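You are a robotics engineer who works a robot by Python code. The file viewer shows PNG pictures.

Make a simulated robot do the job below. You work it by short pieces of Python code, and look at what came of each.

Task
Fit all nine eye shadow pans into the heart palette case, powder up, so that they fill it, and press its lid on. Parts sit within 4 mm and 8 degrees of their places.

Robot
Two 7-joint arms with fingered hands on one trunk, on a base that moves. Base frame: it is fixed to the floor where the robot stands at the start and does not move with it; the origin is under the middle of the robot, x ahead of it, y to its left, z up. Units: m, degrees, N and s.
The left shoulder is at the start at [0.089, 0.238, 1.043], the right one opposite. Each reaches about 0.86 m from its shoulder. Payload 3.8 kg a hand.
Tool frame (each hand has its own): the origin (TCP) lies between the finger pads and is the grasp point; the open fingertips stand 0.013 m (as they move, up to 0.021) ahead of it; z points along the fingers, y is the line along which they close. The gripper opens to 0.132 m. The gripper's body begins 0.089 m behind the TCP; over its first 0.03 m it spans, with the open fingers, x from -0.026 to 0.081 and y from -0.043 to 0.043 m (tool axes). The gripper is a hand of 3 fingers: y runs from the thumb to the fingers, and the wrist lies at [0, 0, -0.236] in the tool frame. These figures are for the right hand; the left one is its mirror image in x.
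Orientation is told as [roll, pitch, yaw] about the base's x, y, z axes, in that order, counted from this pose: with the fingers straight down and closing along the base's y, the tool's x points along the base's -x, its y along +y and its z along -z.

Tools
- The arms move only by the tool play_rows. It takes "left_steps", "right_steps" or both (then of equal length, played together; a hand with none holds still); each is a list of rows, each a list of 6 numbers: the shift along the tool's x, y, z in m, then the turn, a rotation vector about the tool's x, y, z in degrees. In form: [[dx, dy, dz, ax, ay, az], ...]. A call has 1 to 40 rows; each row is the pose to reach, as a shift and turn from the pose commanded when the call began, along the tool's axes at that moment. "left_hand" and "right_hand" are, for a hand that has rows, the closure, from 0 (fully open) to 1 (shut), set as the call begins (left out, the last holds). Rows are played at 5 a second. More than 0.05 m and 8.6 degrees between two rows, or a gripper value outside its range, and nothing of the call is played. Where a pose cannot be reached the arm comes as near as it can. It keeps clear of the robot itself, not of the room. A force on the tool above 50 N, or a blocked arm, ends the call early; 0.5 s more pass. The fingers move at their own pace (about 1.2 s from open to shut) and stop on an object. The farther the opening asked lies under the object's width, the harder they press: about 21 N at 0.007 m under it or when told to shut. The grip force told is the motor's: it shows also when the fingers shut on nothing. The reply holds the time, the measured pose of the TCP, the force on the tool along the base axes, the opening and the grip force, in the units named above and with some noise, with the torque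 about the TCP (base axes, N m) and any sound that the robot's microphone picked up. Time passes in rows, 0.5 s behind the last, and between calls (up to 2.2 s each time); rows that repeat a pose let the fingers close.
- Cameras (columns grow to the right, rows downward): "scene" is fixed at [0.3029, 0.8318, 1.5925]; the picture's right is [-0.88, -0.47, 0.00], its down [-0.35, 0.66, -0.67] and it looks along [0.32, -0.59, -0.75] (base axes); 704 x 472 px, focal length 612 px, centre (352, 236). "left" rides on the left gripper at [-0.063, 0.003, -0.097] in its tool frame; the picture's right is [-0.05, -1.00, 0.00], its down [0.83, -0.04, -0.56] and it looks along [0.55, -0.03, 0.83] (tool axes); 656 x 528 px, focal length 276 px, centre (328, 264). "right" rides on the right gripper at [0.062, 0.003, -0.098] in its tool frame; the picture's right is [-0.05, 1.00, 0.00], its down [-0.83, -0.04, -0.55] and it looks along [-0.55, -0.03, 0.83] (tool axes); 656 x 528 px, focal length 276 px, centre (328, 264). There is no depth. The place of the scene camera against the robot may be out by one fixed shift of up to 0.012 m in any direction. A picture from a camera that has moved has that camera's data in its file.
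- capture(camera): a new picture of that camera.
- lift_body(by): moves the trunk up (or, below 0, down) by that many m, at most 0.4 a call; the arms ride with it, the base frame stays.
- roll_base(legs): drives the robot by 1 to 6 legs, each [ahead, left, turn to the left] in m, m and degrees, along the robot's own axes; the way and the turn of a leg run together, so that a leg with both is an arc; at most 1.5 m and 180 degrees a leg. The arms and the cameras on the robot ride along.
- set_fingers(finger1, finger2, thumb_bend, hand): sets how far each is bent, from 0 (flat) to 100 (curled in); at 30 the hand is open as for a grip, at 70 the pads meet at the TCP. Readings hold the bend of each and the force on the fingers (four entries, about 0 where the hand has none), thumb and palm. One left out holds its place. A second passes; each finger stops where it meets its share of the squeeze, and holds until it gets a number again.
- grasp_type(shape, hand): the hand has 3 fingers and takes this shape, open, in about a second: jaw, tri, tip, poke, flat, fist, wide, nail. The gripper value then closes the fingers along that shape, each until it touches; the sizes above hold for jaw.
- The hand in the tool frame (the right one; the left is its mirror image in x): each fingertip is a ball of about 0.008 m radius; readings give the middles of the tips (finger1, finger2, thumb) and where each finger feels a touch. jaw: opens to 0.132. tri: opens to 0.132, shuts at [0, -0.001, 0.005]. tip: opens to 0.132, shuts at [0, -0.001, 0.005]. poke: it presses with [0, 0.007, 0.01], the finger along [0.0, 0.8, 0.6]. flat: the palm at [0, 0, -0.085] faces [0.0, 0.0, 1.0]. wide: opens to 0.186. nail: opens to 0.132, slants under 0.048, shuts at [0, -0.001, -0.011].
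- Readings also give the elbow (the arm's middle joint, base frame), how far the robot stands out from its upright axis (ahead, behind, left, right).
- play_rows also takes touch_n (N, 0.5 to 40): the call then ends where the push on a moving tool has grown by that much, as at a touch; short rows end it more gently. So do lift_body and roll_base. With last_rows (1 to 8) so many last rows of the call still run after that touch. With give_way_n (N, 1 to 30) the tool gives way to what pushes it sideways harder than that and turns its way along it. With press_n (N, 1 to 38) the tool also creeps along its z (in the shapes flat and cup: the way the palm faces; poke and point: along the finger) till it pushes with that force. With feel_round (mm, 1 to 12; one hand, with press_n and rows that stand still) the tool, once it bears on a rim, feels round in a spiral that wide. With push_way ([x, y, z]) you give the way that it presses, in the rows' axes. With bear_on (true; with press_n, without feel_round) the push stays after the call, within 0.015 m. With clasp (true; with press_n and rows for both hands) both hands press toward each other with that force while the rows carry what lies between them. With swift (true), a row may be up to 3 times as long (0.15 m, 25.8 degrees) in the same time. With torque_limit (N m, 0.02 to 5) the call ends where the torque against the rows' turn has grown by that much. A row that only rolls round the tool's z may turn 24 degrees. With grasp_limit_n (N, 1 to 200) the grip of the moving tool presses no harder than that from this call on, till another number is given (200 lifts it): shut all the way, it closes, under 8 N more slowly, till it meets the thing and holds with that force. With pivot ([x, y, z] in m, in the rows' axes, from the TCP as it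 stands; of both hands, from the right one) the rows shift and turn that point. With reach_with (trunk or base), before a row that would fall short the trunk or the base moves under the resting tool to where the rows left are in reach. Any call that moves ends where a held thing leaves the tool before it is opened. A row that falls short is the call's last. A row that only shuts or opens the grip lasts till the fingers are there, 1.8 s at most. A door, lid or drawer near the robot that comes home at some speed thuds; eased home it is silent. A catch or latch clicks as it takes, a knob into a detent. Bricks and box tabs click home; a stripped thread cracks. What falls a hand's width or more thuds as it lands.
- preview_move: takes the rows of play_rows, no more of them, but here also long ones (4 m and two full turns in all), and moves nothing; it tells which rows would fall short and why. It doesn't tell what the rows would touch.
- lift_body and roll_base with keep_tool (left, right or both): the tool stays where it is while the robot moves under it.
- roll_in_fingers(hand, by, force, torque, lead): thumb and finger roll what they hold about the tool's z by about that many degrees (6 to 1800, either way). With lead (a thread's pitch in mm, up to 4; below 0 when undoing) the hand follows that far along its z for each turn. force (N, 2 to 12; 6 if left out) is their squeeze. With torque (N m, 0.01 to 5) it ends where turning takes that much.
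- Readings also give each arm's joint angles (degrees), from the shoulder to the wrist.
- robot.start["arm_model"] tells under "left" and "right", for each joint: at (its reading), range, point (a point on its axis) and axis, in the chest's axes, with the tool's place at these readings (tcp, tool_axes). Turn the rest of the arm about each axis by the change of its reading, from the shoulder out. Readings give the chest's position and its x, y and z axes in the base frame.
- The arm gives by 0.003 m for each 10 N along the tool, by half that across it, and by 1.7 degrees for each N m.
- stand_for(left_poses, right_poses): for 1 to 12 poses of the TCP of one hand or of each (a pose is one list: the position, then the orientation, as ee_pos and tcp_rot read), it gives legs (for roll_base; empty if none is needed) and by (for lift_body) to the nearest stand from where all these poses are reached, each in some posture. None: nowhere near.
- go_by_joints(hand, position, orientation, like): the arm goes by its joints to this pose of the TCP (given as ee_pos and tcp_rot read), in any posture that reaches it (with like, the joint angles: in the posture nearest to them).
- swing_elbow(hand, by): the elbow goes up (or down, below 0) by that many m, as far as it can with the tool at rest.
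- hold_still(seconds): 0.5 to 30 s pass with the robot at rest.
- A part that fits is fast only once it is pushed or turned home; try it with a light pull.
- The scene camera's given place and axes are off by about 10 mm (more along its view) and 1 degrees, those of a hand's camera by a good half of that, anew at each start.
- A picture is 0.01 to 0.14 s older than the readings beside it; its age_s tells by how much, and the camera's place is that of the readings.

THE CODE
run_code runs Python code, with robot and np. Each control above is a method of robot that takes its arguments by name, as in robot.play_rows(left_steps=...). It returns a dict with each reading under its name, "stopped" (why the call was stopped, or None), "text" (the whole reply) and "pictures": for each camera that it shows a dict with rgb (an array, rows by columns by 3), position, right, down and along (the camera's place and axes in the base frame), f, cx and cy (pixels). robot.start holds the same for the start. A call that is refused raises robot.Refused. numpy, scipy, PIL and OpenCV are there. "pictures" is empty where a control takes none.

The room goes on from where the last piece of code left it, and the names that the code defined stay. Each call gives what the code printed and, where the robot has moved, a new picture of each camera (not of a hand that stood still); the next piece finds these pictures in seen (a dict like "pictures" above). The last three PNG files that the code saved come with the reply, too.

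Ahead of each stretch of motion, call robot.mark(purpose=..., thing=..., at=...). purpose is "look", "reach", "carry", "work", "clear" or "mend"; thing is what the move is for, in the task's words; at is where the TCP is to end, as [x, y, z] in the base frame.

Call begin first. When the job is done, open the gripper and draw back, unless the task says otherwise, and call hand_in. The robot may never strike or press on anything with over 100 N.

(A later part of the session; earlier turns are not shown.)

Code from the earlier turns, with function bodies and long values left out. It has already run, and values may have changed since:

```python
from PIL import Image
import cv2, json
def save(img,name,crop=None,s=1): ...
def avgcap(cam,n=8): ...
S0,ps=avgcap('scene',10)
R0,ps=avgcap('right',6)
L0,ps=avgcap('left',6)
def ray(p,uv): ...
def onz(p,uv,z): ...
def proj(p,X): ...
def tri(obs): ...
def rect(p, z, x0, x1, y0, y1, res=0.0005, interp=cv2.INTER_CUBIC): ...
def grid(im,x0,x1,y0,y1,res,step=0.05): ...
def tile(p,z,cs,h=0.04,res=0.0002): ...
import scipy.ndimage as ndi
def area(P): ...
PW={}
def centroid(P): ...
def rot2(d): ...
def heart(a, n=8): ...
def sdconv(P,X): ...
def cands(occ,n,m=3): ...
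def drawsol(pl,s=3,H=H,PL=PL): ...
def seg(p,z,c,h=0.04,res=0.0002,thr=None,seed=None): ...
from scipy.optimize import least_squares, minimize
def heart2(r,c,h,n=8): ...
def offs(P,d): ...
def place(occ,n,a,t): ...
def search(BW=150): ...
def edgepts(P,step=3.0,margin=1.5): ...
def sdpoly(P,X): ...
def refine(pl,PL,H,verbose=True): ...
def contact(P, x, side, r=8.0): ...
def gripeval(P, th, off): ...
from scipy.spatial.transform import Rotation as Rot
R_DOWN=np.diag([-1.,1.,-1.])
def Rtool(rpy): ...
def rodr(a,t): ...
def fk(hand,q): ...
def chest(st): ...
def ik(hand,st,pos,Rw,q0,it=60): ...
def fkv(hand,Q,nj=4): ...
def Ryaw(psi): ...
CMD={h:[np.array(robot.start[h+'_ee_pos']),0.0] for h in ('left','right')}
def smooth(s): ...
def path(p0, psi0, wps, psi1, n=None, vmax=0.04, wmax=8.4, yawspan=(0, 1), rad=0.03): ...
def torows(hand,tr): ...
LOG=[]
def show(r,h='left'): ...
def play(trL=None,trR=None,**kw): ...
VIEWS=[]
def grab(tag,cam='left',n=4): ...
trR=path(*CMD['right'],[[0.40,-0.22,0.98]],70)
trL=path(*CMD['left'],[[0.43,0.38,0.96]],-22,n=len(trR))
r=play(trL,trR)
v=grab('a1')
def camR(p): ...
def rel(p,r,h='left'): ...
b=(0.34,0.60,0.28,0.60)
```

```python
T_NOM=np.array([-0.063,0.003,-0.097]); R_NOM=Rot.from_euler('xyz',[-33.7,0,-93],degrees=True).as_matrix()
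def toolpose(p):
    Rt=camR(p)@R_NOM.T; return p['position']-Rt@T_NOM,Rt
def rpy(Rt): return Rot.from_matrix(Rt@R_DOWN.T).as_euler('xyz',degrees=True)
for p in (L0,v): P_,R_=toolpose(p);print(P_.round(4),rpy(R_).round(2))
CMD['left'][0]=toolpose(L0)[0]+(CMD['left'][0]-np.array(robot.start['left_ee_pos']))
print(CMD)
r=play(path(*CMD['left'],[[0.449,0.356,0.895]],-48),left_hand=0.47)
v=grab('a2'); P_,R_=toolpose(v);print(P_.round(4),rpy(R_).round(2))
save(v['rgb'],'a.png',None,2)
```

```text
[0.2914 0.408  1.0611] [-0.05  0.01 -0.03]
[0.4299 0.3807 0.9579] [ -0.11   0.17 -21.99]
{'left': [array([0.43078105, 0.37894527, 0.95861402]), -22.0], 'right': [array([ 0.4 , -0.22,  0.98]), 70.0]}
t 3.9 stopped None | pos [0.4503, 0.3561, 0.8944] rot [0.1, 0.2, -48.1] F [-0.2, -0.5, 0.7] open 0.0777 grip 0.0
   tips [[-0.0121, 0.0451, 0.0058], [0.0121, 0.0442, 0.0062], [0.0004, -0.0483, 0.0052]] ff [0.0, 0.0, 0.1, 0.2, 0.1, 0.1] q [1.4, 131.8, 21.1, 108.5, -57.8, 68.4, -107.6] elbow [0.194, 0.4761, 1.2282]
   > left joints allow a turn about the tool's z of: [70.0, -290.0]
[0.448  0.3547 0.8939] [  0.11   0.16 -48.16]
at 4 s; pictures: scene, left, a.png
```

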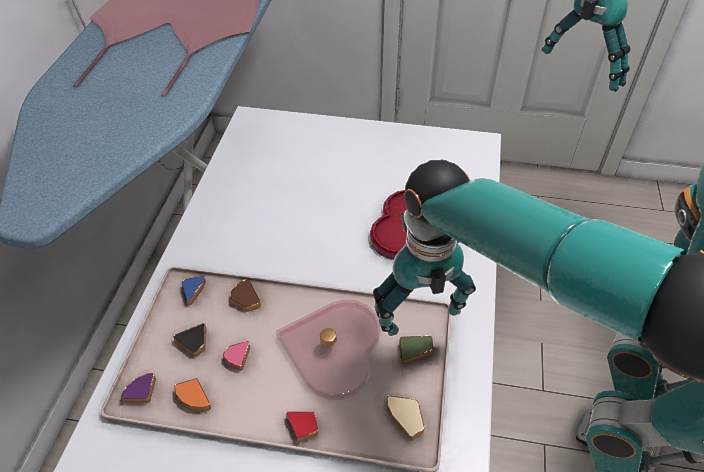

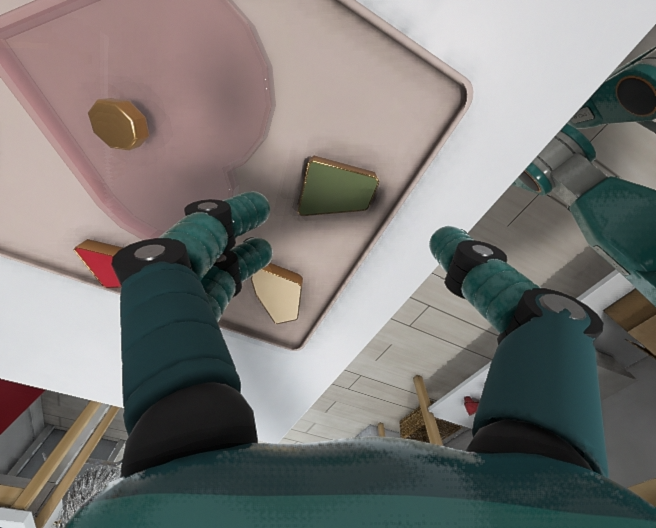

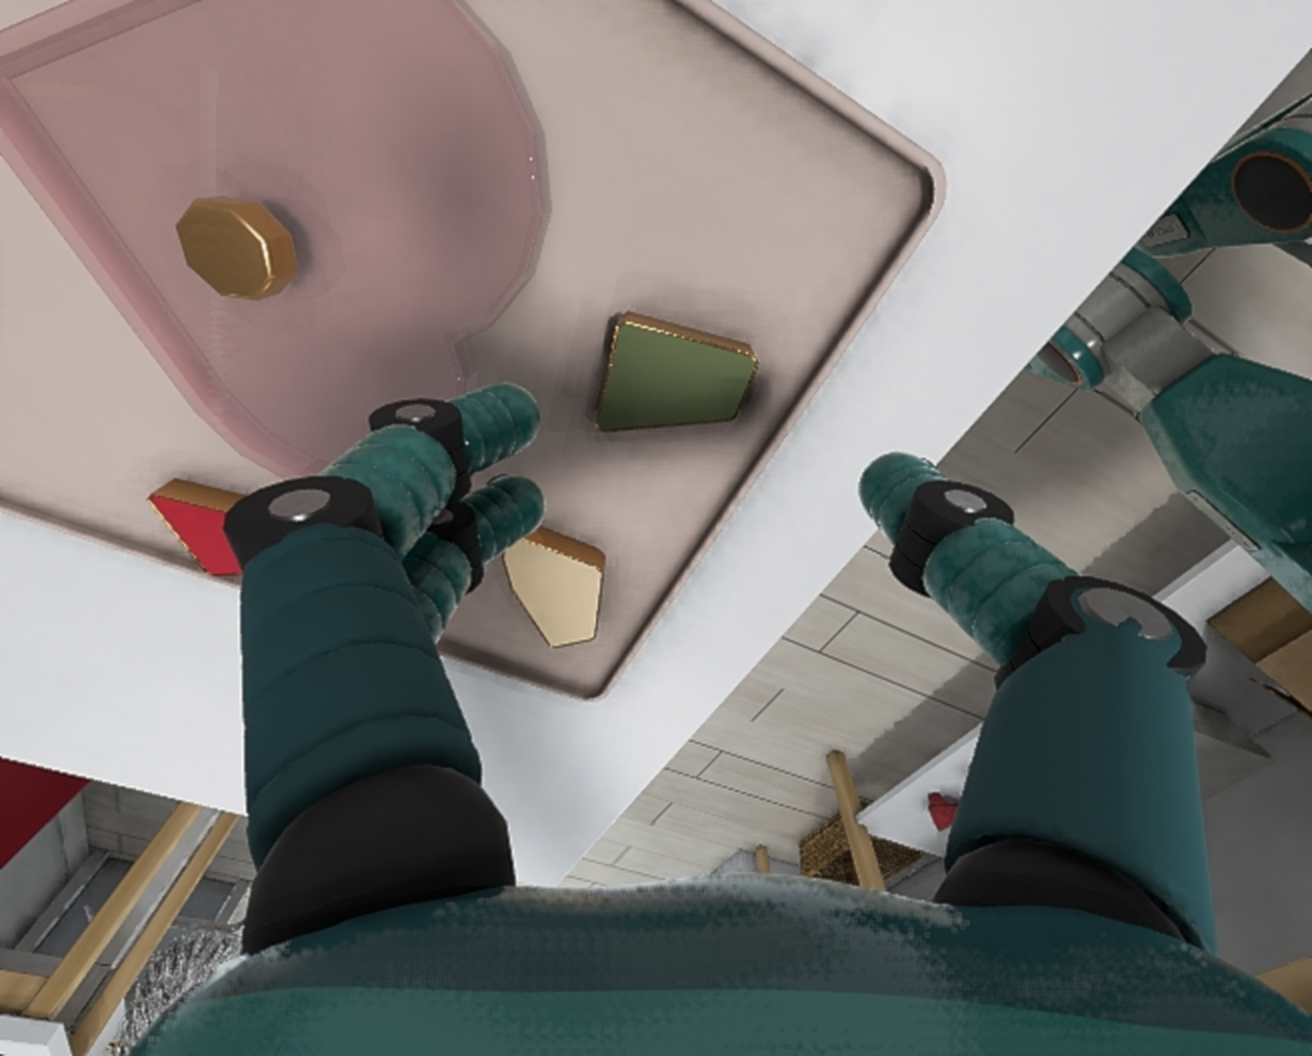

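```python
save(v['rgb'],'a.png',(280,140,400,240),10)
def tipsover(v,r,crop,s=5,cam=None):
    im=np.array(Image.fromarray(v['rgb'].astype(np.uint8)).crop(crop).resize(((crop[2]-crop[0])*s,(crop[3]-crop[1])*s),Image.LANCZOS))
    P_,R_=toolpose(v); c=cam or v
    for t in r['left_fingertips']:
        X=P_+R_@np.array(t); d=X-c['position']; D=np.linalg.norm(d); d/=D
        e1=np.cross(d,[0,0,1]);e1/=np.linalg.norm(e1);e2=np.cross(d,e1)
        a=np.linspace(0,2*np.pi,60)[:,None]
        uv=(proj(c,X+0.008*(np.cos(a)*e1+np.sin(a)*e2))-crop[:2])*s
        cv2.polylines(im,[np.round(uv*16).astype(np.int32)],True,(255,255,0),1,cv2.LINE_AA,4)
    return im
save(tipsover(v,r,(190,170,500,300)),'b.png')
save(tipsover(VIEWS[3],LOG[0],(130,170,560,300),4),'c.png')
```

```text
at 4 s; pictures: a.png, b.png, c.png
```

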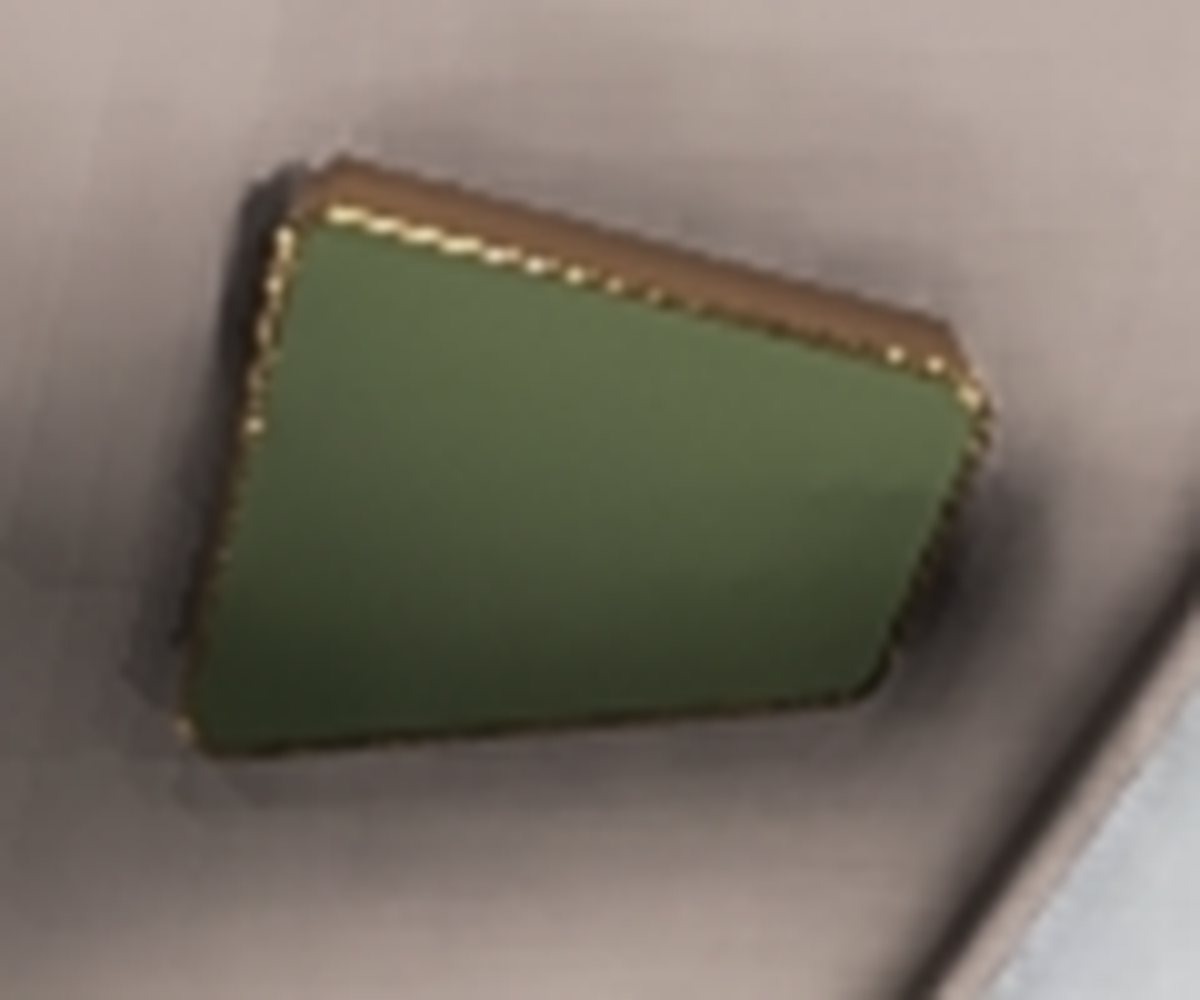

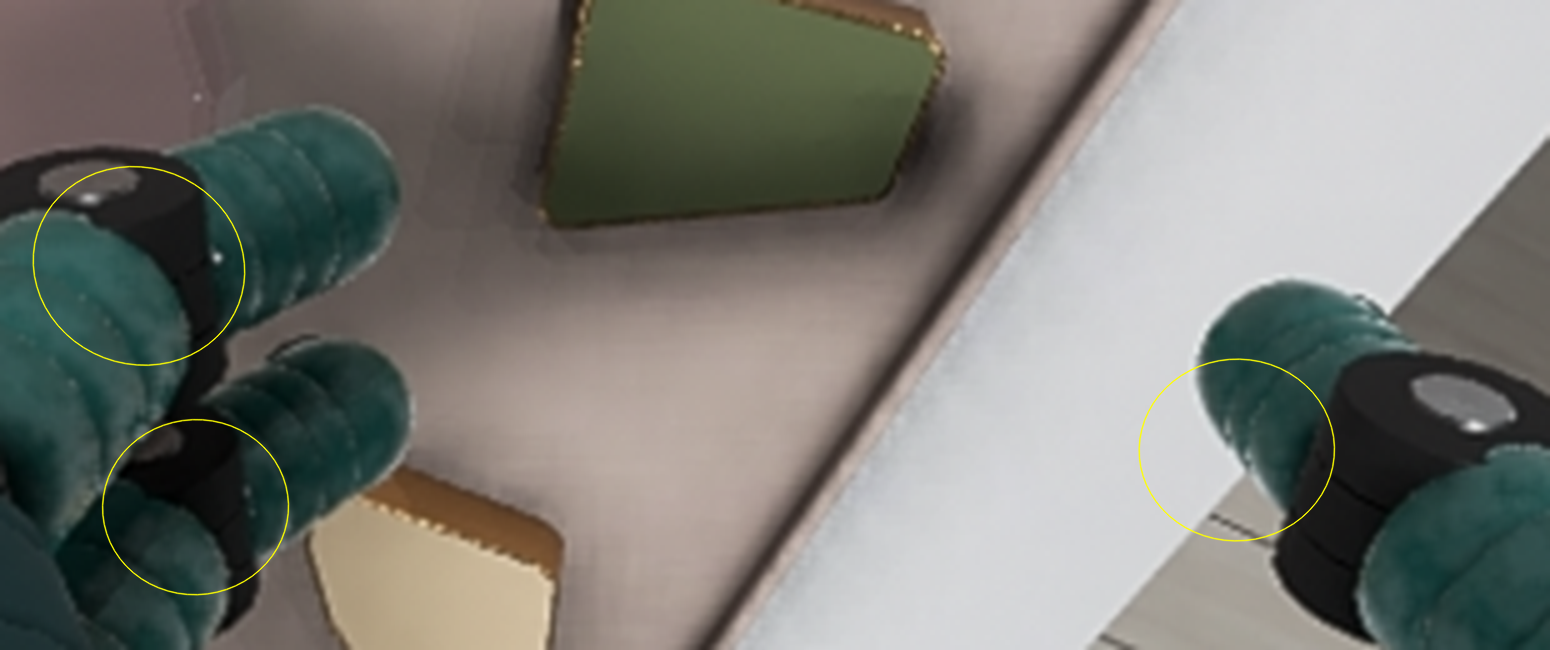

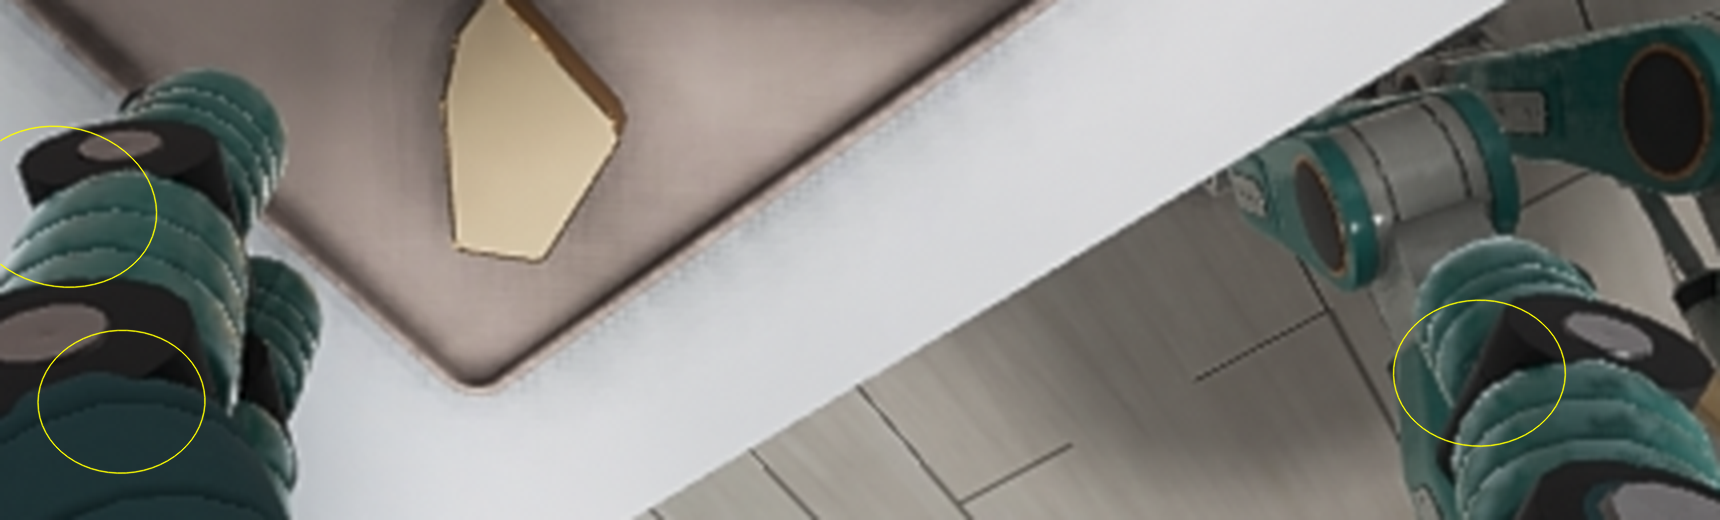

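```python
def samp(img,uv):
    uv=np.asarray(uv,np.float32); sh=uv.shape[:-1]; u=uv.reshape(-1,1,2)
    out=np.concatenate([cv2.remap(img,u[i:i+30000,:,0]-0.5,u[i:i+30000,:,1]-0.5,cv2.INTER_LINEAR,borderMode=cv2.BORDER_REPLICATE) for i in range(0,len(u),30000)])
    return out.reshape(*sh,-1)
def f32(v):
    if 'f32' not in v: v['f32']=np.asarray(v['rgb'],np.float32)
    return v['f32']
def edge_scan(v,uv,nrm,inn=4.0,out=4.0,ref=None):
    s=np.arange(-inn,out+2.01,0.1)
    pr=samp(f32(v),uv[:,None,:]+s[None,:,None]*nrm[:,None,:])+4
    c=pr[:,:8].mean(1)
    nr=np.linalg.norm(pr,axis=-1);nc=np.linalg.norm(c,axis=-1)
    ang=np.arccos(np.clip((pr*c[:,None]).sum(-1)/nr/nc[:,None],-1,1))
    d=np.hypot(ang/0.08,np.log(nr/nc[:,None])/0.25)
    res=[];ok=[]
    for i in range(len(uv)):
        k=np.argmax(d[i]>0.7)
        good=d[i,k]>0.7 and 10<k<len(s)-20 and 1<uv[i,0]<v['rgb'].shape[1]-1 and 1<uv[i,1]<v['rgb'].shape[0]-1
        if ref is not None and np.arccos(np.clip(c[i]@ref/nc[i]/np.linalg.norm(ref),-1,1))>0.10: good=False
        if good:
            th=np.clip(0.5*d[i,k:k+15].max(),0.45,1.6); k=np.argmax(d[i]>th)
        res.append(uv[i]+nrm[i]*s[k]);ok.append(good)
    return np.array(res),np.array(ok)
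def poly_edges_img(v,Q,inn=4,out=4,marg=3.0,skip=(),useref=True):
    # Q: image polygon; returns list of (edge index, points)
    Q=np.asarray(Q,float);c=Q.mean(0);res=[]
    ref=np.median(samp(f32(v),c+0.4*(Q-c))+4,0) if useref is True else useref
    for i in range(len(Q)):
        if i in skip: continue
        a,b=Q[i],Q[(i+1)%len(Q)];L=np.linalg.norm(b-a);e=(b-a)/L;n=np.array([e[1],-e[0]])
        if n@((a+b)/2-c)<0:n=-n
        if L<2*marg+1: continue
        uv=a+np.arange(marg,L-marg,1.0)[:,None]*e
        p,ok=edge_scan(v,uv,np.tile(n,(len(uv),1)),inn,out,ref)
        if ok.sum()>=2: res.append((i,p[ok]))
    return res
def overlay(v,crop,s,pts=(),polys=()):
    im=np.array(Image.fromarray(np.asarray(v['rgb']).astype(np.uint8)).crop(crop).resize(((crop[2]-crop[0])*s,(crop[3]-crop[1])*s),Image.LANCZOS))
    for P in polys: cv2.polylines(im,[np.round((np.asarray(P)-crop[:2])*s*16-8).astype(np.int32)],True,(255,255,0),1,cv2.LINE_AA,4)
    for P in pts:
        for q in np.asarray(P).reshape(-1,2): cv2.circle(im,tuple(int(x) for x in np.round((q-crop[:2])*s-0.5)),1,(0,255,255),-1)
    return im
A1=VIEWS[3];A2=VIEWS[5];print([(x['tag'],x['cam']) for x in VIEWS])
print({n:PW[n].round(0).tolist() for n in ('green','cream','red')})
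def tip_edge(v,c,rad,a0,a1):
    a=np.radians(np.arange(a0,a1,4));n=np.stack([np.cos(a),-np.sin(a)],1);s=np.arange(-5,5,0.1)
    pr=samp(f32(v),np.array(c)+n[:,None,:]*(rad+s)[None,:,None])
    g=(pr[...,0]-pr[...,1]*0.5); g=ndi.gaussian_filter1d(g,4,axis=1,order=1)
    k=g[:,5:-5].argmax(1)+5
    return np.array(c)+n*(rad+s[k])[:,None]
TIPS=[(A2,0,tip_edge(A2,(252.6,209),17.6,-50,105)),(A2,1,tip_edge(A2,(257,253),15.5,-50,85)),(A2,2,tip_edge(A2,(448,243),17.5,70,200)),
      (A1,0,tip_edge(A1,(182,205.5),18.5,-10,100)),(A1,1,tip_edge(A1,(194,249.5),16,-10,85)),(A1,2,tip_edge(A1,(504,246),18,70,175))]
save(overlay(A2,(190,170,500,300),5,[t[2] for t in TIPS[:3]]),'b.png')
save(overlay(A1,(130,170,560,300),4,[t[2] for t in TIPS[3:]]),'c.png')
```

```text
[('start', 'left'), ('start', 'right'), ('start', 'scene'), ('a1', 'left'), ('a1', 'right'), ('a2', 'left')]
{'green': [[455.0, 396.0], [423.0, 357.0], [433.0, 338.0], [474.0, 361.0]], 'cream': [[395.0, 495.0], [385.0, 474.0], [409.0, 442.0], [448.0, 455.0], [441.0, 469.0], [427.0, 481.0]], 'red': [[528.0, 568.0], [509.0, 545.0], [526.0, 525.0], [559.0, 544.0]]}
at 4 s; pictures: b.png, c.png
```

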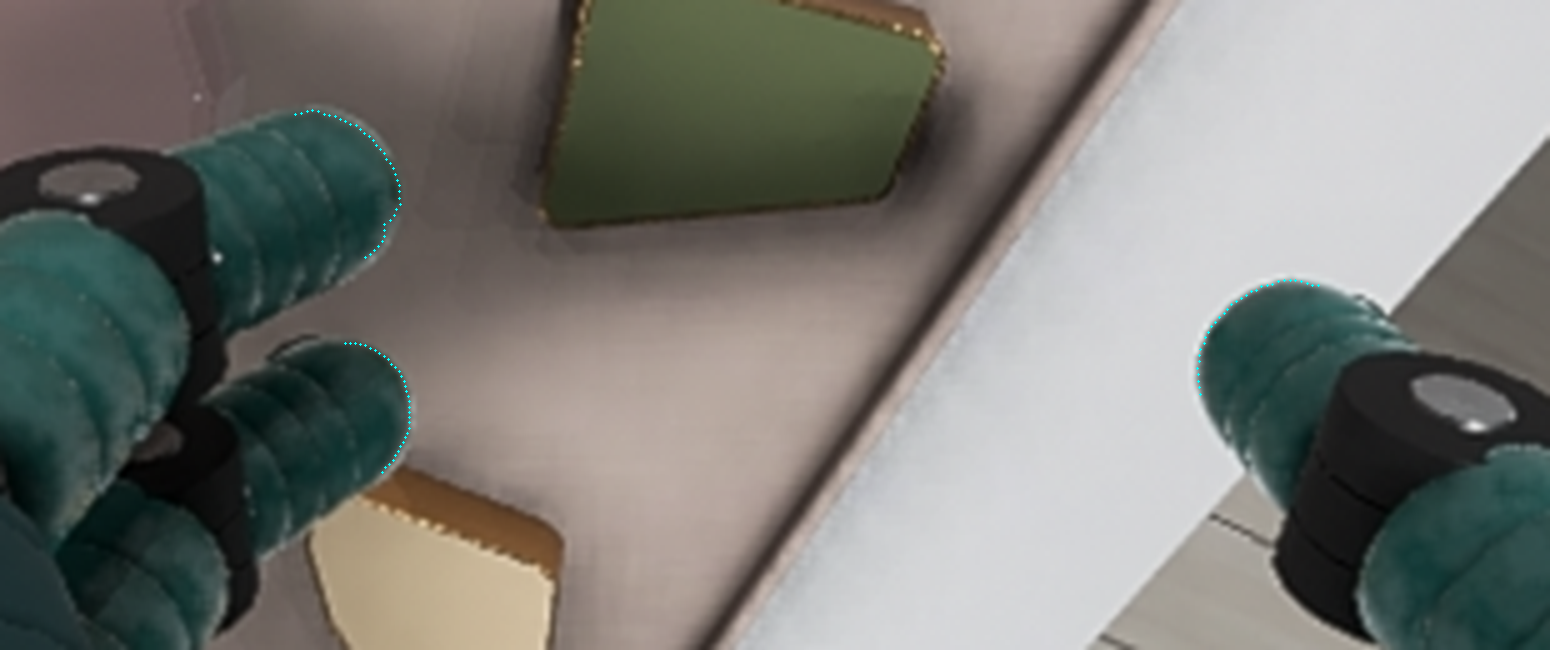

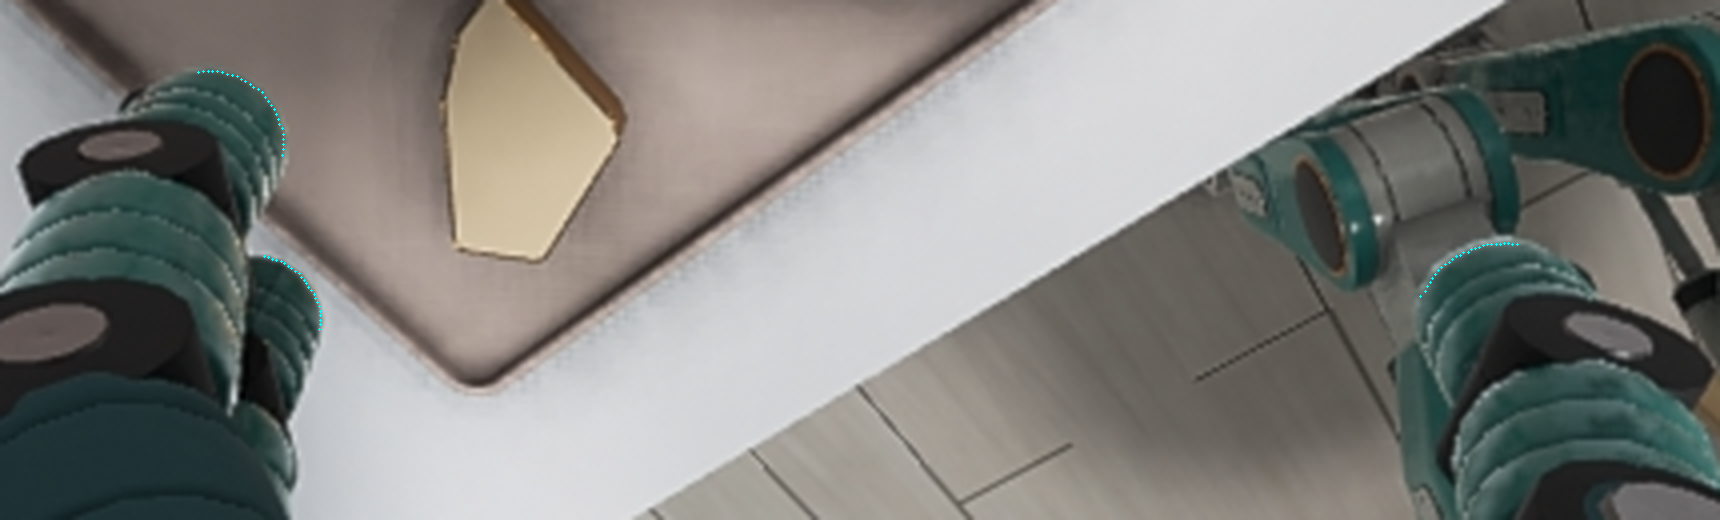

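```python
IQ=[(A1,'green',[(628,272),(738,322),(779,279),(694,191)],()),
    (A1,'cream',[(487,464),(531,472),(570,407),(508,336),(487,363),(482,395)],()),
    (A1,'red',[(166,237),(246,266),(254,201),(147,121)],()),
    (A2,'green',[(597,432),(735,420),(758,357),(616,319)],()),
    (A2,'cream',[(552,648),(596,638),(603,574),(500,532),(503,565),(520,605)],(3,)),
    (A2,'red',[(215,575),(290,590),(245,518),(149,497)],(0,1)),
    (L0,'cream',[(525,37),(566,69),(632,10),(600,-70),(560,-50),(540,-15)],(2,3,4))]
EOBS=[]
for vv,n,Q,sk in IQ:
    for i,p in poly_edges_img(vv,np.array(Q)/2,3.5,3,3,sk,useref=None): EOBS.append((vv,n,i,p))
save(overlay(A1,(50,40,420,260),4,[e[3] for e in EOBS if e[0] is A1]),'a.png')
save(overlay(A2,(50,130,420,350),4,[e[3] for e in EOBS if e[0] is A2]),'b.png')
def calcam(v,mount,dp=np.zeros(6)):
    P_,R_=v['tp'] if 'tp' in v else v.setdefault('tp',toolpose(v))
    P_=P_+dp[:3]/1000; R_=Rot.from_rotvec(np.radians(dp[3:])).as_matrix()@R_
    Rc=R_@R_NOM@Rot.from_rotvec(np.radians(mount[3:6])).as_matrix()
    return dict(position=P_+R_@(T_NOM+mount[:3]/1000),right=Rc[:,0],down=Rc[:,1],along=Rc[:,2],f=v['f'],cx=v['cx'],cy=v['cy'],rgb=v['rgb'],P=P_,R=R_)
def rays(c,uv):
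    d=c['along']+np.outer((uv[:,0]-c['cx'])/c['f'],c['right'])+np.outer((uv[:,1]-c['cy'])/c['f'],c['down'])
    return d/np.linalg.norm(d,axis=1)[:,None]
def onzs(c,uv,z):
    d=rays(c,np.asarray(uv,float).reshape(-1,2)); return c['position']+d*((z-c['position'][2])/d[:,2])[:,None]
def tipres(mount,rad,TIPS):
    out=[]
    for vv,k,p in TIPS:
        c=calcam(vv,mount); X=c['P']+c['R']@np.array(vv['r']['left_fingertips'][k])-c['position']
        out.append((np.linalg.norm(np.cross(rays(c,p),X),axis=1)*1000-rad)*np.sqrt(6/len(p)))
    return np.concatenate(out)
o=least_squares(lambda x:np.concatenate([tipres(x[:6],x[6],TIPS)/0.3,x[3:6]/0.7,x[:3]/8]),[0,0,0,0,0,0,8.0]);print('tips only',o.x.round(2),o.fun.std())
def lineres(c,A,B,p):
    a,b=proj(c,A),proj(c,B);e=(b-a)/np.linalg.norm(b-a);return (p-a)@np.array([e[1],-e[0]])
pn=['green','cream','red'];vs=[L0,A1,A2]
def ba(wt,sp=0.01):
    x0=np.concatenate([o.x,[812]]+[(PW[n]+[4,-14]).ravel() for n in pn]+[np.zeros(6*len(vs))])
    def unp(x):
        k=8;Ps={}
        for n in pn: m=len(PW[n]);Ps[n]=np.column_stack([x[k:k+2*m].reshape(-1,2),np.full(m,x[7])])/1000;k+=2*m
        return Ps,x[k:].reshape(-1,6)
    def rf(x):
        Ps,dp=unp(x);cs={id(w):calcam(w,x[:6],dp[i]) for i,w in enumerate(vs)}
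        out=[lineres(cs[id(vv)],Ps[n][i],Ps[n][(i+1)%len(Ps[n])],p)*np.sqrt(min(1,4/len(p)))/0.3 for vv,n,i,p in EOBS]
        return np.concatenate(out+[wt*tipres(x[:6],x[6],TIPS)/0.3,x[3:6]/1.0,x[:3]/8,(dp[:,:3]/sp).ravel(),(dp[:,3:]/sp*5).ravel()])
    s=least_squares(rf,x0,loss='soft_l1');Ps,dp=unp(s.x)
    print('mount',s.x[:8].round(2),'cost',round(s.cost,1));print(dp.round(2));return s.x,Ps
for wt,sp in ((0.001,0.01),(1,0.01),(1,0.7)): xb,Ps=ba(wt,sp); print((Ps['green']*1000).round(1).tolist())
```

```text
tips only [ -2.32  10.37 -10.93  -1.93   0.37  -0.44   8.04] 0.669396071586163
mount [ 9.8500e+00  5.2400e+00  4.0000e-02 -8.1000e-01  1.0500e+00 -3.1800e+00
  1.3640e+01  8.0925e+02] cost 52.9
[[-0.  0. -0.  0.  0.  0.]
 [ 0. -0. -0. -0. -0. -0.]
 [-0.  0.  0.  0. -0.  0.]]
[[444.3, 393.8, 809.3], [415.6, 354.8, 809.3], [426.8, 336.3, 809.3], [465.1, 361.9, 809.3]]
mount [  2.87  11.25  -3.18  -1.26   1.81  -2.4   11.42 809.32] cost 311.9
[[-0.    0.    0.    0.    0.    0.  ]
 [ 0.   -0.03 -0.   -0.    0.   -0.  ]
 [ 0.    0.01  0.    0.   -0.    0.  ]]
[[449.4, 393.0, 809.3], [419.7, 353.5, 809.3], [431.1, 334.5, 809.3], [470.4, 360.5, 809.3]]
mount [ 6.300e-01  9.020e+00 -1.287e+01 -3.600e-01 -6.000e-02 -4.600e-01
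  8.040e+00  8.184e+02] cost 87.9
[[ 0.17  0.71  0.01  0.09 -0.03  0.1 ]
 [-0.   -1.73  0.04 -0.26  0.06 -0.04]
 [-0.16  0.16 -0.05  0.03 -0.17  0.01]]
[[455.9, 390.6, 818.4], [424.7, 352.6, 818.4], [435.0, 333.2, 818.4], [475.4, 357.3, 818.4]]
at 4 s; pictures: a.png, b.png
```

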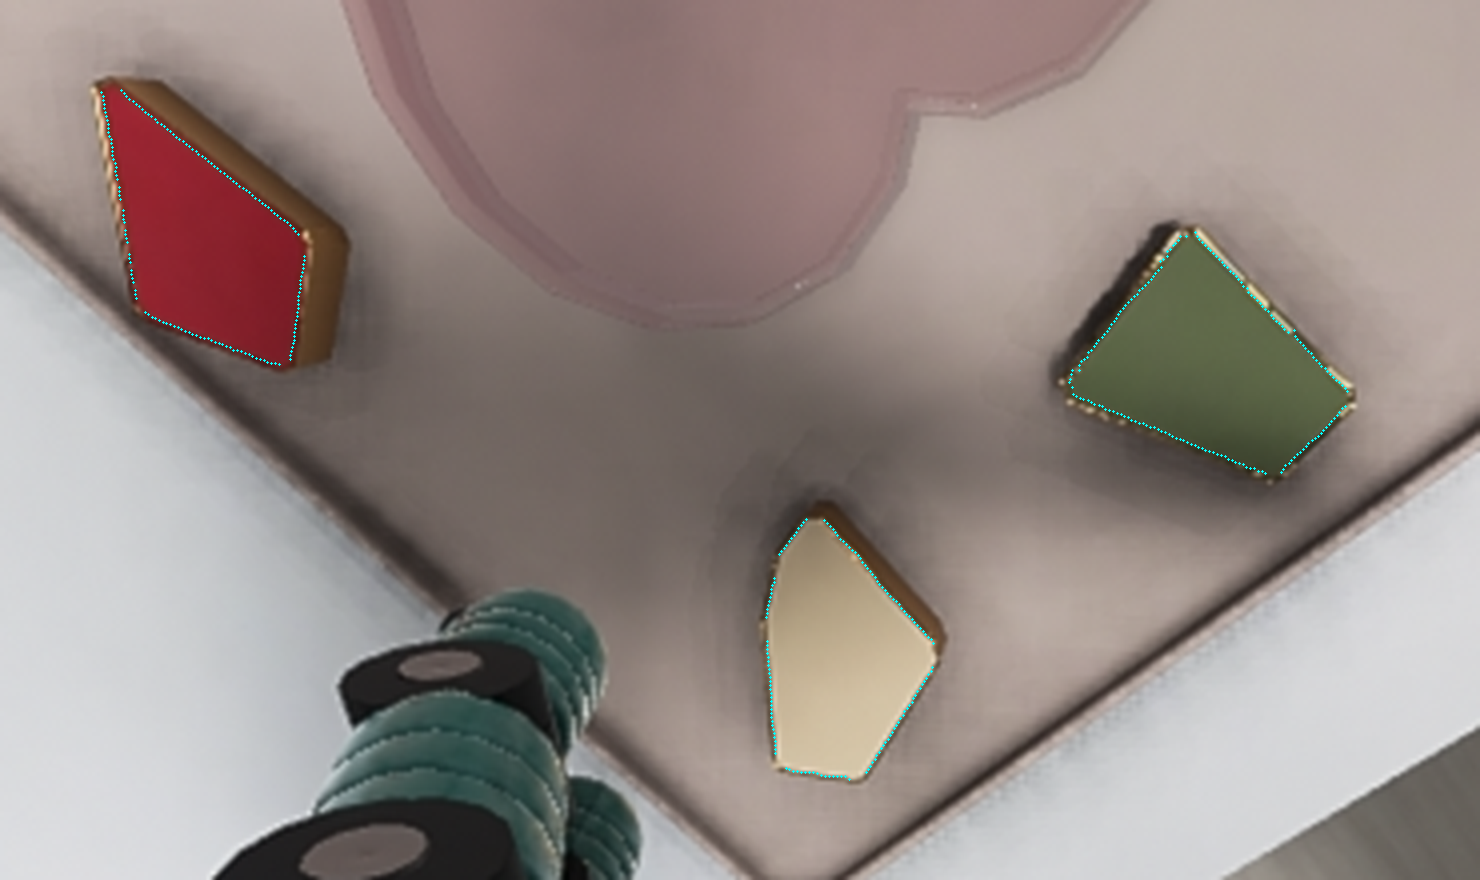

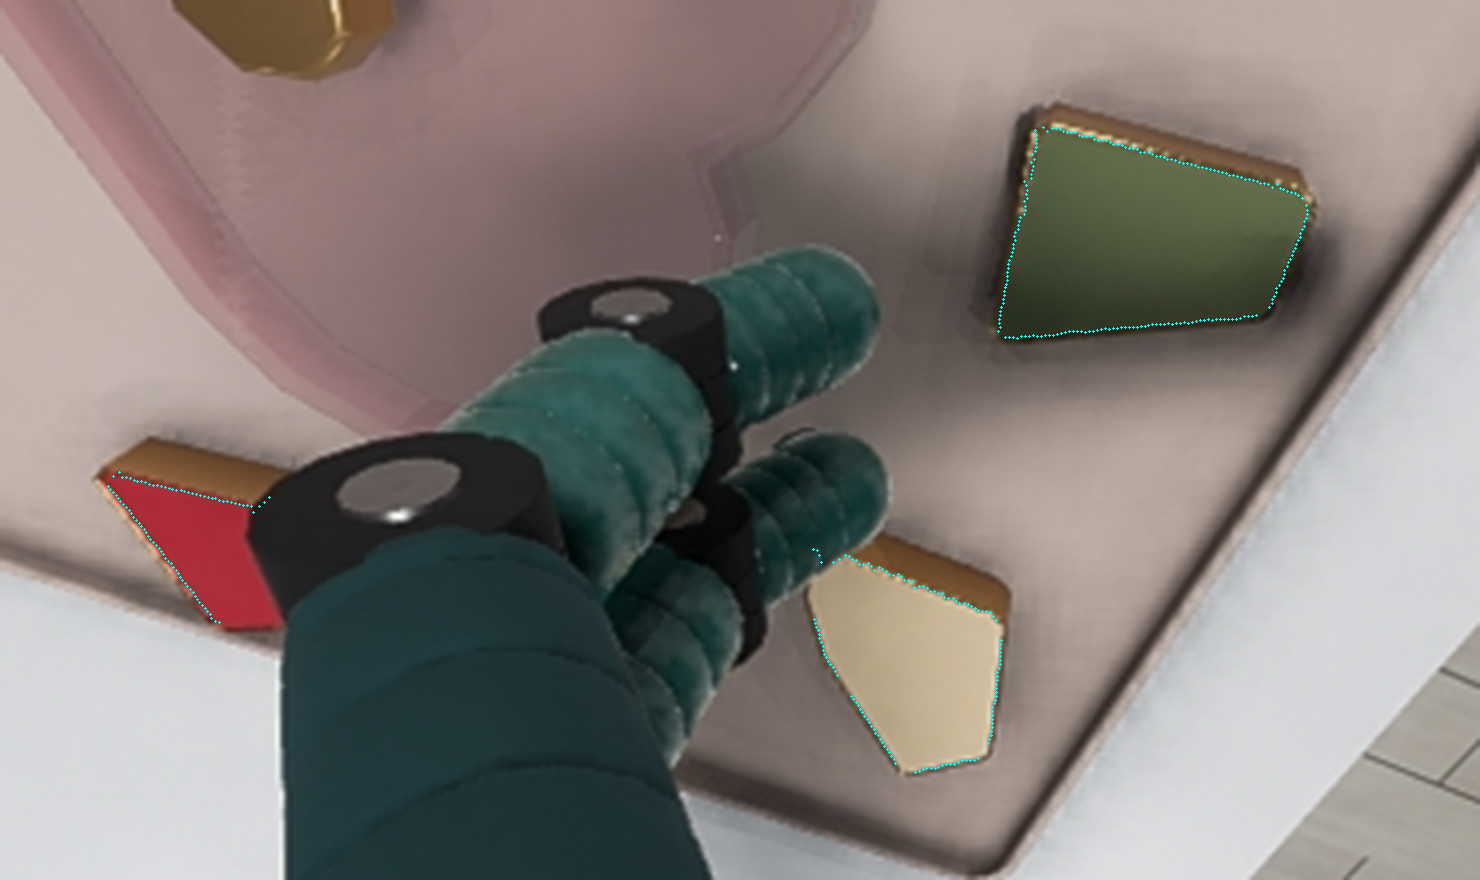

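```python
MOUNT=xb[:6].copy(); ZTOP=0.818
RIM=0.7  # gold rim beyond powder, mm
PM={n:offs(Ps[n][:,:2]*1000,RIM) for n in pn}   # measured world polygons (mm)
def grip_at(P,th,off):
    g=gripeval(P,th,off); 
    if g is None: return None
    b=g['balls']; mid=((b[0]+b[1])/2+b[2])/2
    g['mid']=mid; return g
for off in (-4,-3,-2,-1,0,1,2):
    g=grip_at(PM['green'],29.5,off); print(off,g and (round(g['worst'],1),g['mid'].round(1),round(g['w'],1),np.round(g['ang'],1)))
def udir(psi): return np.array([np.cos(np.radians(psi+90)),np.sin(np.radians(psi+90))])
g=grip_at(PM['green'],29.5,0)
xy=(g['mid']+1.5*udir(-60.5))/1000;print(xy)
A2['cmd']=[CMD['left'][0].copy(),CMD['left'][1]]; A1['cmd']=[np.array([0.43078,0.37895,0.95861]),-22.0]; L0['cmd']=[toolpose(L0)[0],0.0]
r=play(path(*CMD['left'],[[*xy,0.852]],-60.5,n=4),left_hand=0.56)
def grab(tag,cam='left',n=3):
    p,ps=avgcap(cam,n); p['tag']=tag; p['cam']=cam; p['r']=LOG[-1]; p['cmd']=[CMD[cam][0].copy(),CMD[cam][1]] if cam!='scene' else None
    VIEWS.append(p)
    if cam=='left':
        P_,R_=toolpose(p); print('cam-cmd',((P_-p['cmd'][0])*1000).round(1),(rpy(R_)-[0,0,(p['cmd'][1]+180)%360-180]).round(2),'ee-cmd',((np.array(p['r']['left_ee_pos'])-p['cmd'][0])*1000).round(1))
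    return p
A3=grab('a3')
def P3(P,z): return np.column_stack([np.asarray(P)/1000,np.full(len(P),z)])
c=calcam(A3,MOUNT)
save(overlay(A3,(200,120,500,340),4,[],[proj(c,P3(PM[n],ZTOP)) for n in pn]),'a.png')
```

```text
-4 (np.float64(1.4), array([445.7, 362.3]), np.float64(47.6), array([-0.8, -0.8, -1.4]))
-3 (np.float64(1.4), array([446.2, 361.4]), np.float64(47.7), array([-0.8, -0.8, -1.4]))
-2 (np.float64(1.4), array([446.7, 360.6]), np.float64(47.7), array([-0.8, -0.8, -1.4]))
-1 (np.float64(1.4), array([447.2, 359.7]), np.float64(47.7), array([-0.8, -0.8, -1.4]))
0 (np.float64(1.4), array([447.6, 358.8]), np.float64(47.8), array([-0.8, -0.8, -1.4]))
1 (np.float64(1.4), array([448.1, 357.9]), np.float64(47.8), array([-0.8, -0.8, -1.4]))
2 (np.float64(1.6), array([448.6, 357.1]), np.float64(47.8), array([-0.8, -0.8, -1.4]))
[0.44895373 0.35956101]
t 5.3 stopped None | pos [0.449, 0.3595, 0.8508] rot [-0.2, 0.1, -60.5] F [-0.8, 0.2, 0.5] open 0.0576 grip 0.0
   tips [[-0.0125, 0.0372, 0.0051], [0.0118, 0.0367, 0.0049], [0.0002, -0.0382, 0.0036]] ff [0.0, 0.0, 0.0, 0.0, 0.1, 0.1] q [-6.4, 132.0, 22.3, 109.2, -60.9, 62.1, -119.5] elbow [0.2042, 0.4742, 1.216]
   > left joints allow a turn about the tool's z of: [50.0, -300.0]
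cam-cmd [0.4 0.8 0.2] [-0.07  0.29  0.01] ee-cmd [ 0.  -0.1 -1.2]
at 5 s; pictures: scene, left, a.png
```

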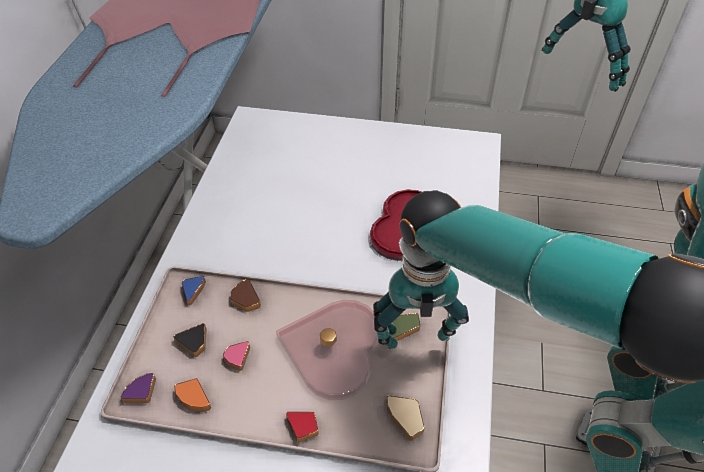

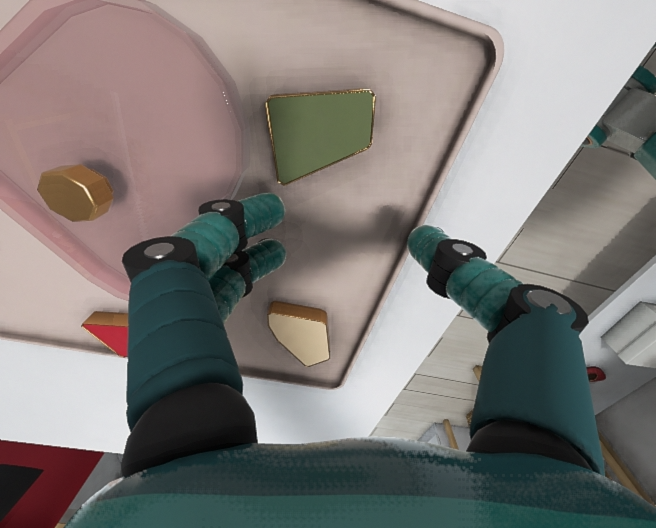

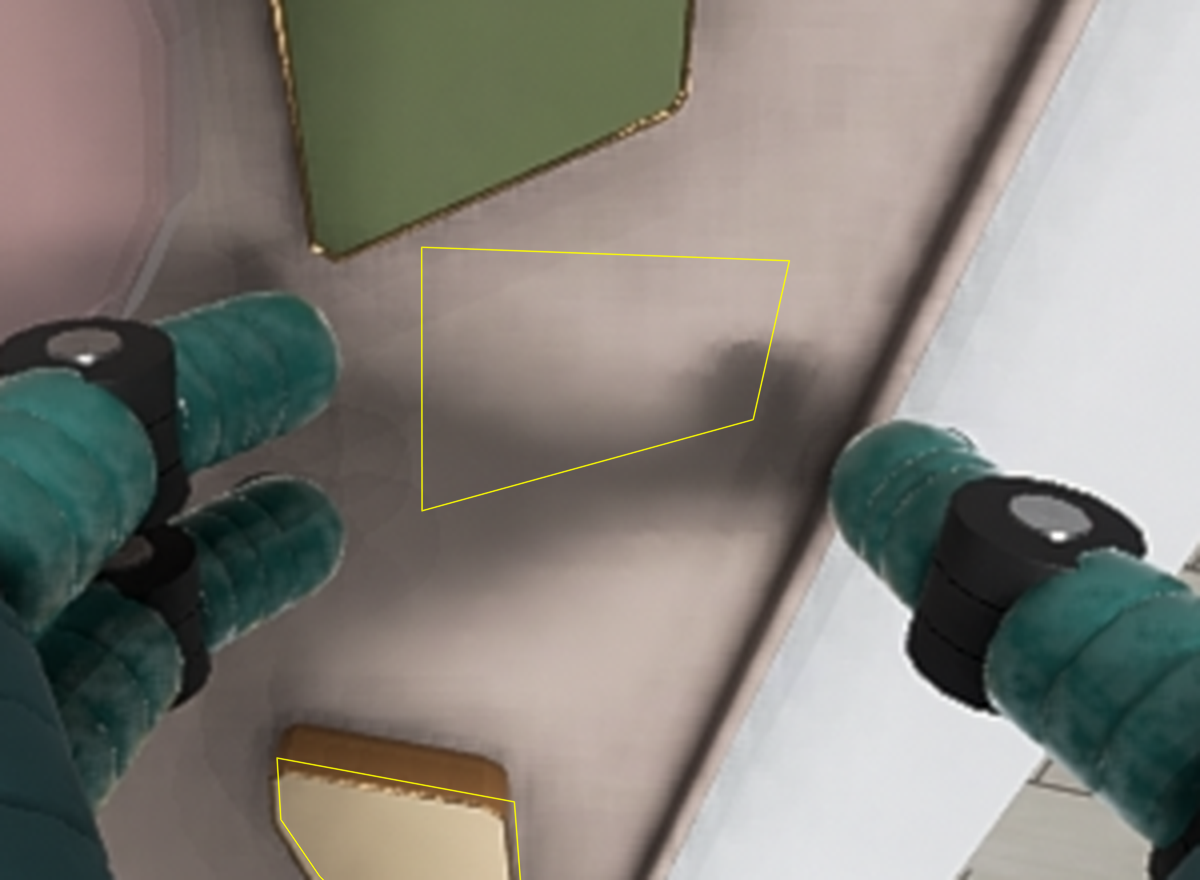

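```python
print(r['text'])
S1,_=avgcap('scene',4)
d=np.abs(S1['rgb']-S0['rgb']).sum(-1)
save(np.hstack([S0['rgb'][170:472,90:500],S1['rgb'][170:472,90:500]]),'a.png',None,2)
save(np.clip(d*3,0,255)[170:472,90:500],'b.png',None,2)
save(overlay(A3,(0,0,656,528),2,[],[proj(c,P3(PM[n],ZTOP)) for n in pn]),'c.png')
```

```text
t: 5.3
left_ee_pos: [0.449, 0.3595, 0.8508]
left_tcp_rot: [-0.2, 0.1, -60.5]
left_ft_force: [-0.8, 0.2, 0.5]
left_wrist_torque: [0.03, -0.02, 0.02]
left_opening: 0.0576
left_gripper_force: 0.0
left_shape: jaw
left_bend: [53.0, 53.0, 53.0]
left_finger forces: [0.0, 0.0, 0.0, 0.0, 0.1, 0.1]
left_fingertips: [[-0.0125, 0.0372, 0.0051], [0.0118, 0.0367, 0.0049], [0.0002, -0.0382, 0.0036]]
left_joint angles: [-6.4, 132.0, 22.3, 109.2, -60.9, 62.1, -119.5]
left_elbow: [0.2042, 0.4742, 1.216]
right_ee_pos: [0.399, -0.2201, 0.9798]
right_tcp_rot: [-0.1, -0.1, 69.9]
right_ft_force: [-0.5, -0.9, -0.6]
right_wrist_torque: [-0.02, 0.0, 0.02]
right_opening: 0.132
right_gripper_force: 0.1
right_shape: jaw
right_bend: [30.0, 30.0, 30.0]
right_finger forces: [0.0, 0.0, 0.1, 0.0, 0.1, 0.0]
right_fingertips: [[0.0119, 0.0743, 0.0045], [-0.0119, 0.0738, 0.0047], [-0.0002, -0.0754, 0.0034]]
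right_joint angles: [114.2, 83.5, -53.1, 123.9, 114.3, -103.8, -87.8]
right_elbow: [0.2834, -0.482, 1.1337]
left joints allow a turn about the tool's z of: [50.0, -300.0]
trunk travel left (down, up): [-0.35, 0.132]
robot x, y, heading: [0.0048, -0.0017, 0.1]
stands out: [0.52, 0.28, 0.556, 0.55]
chest position: [0.0466, -0.0004, 1.0515]
chest axes: [[0.8756, 0.0, -0.483], [0.0, 1.0, 0.0], [0.483, 0.0, 0.8756]]
at 5 s; pictures: a.png, b.png, c.png
```

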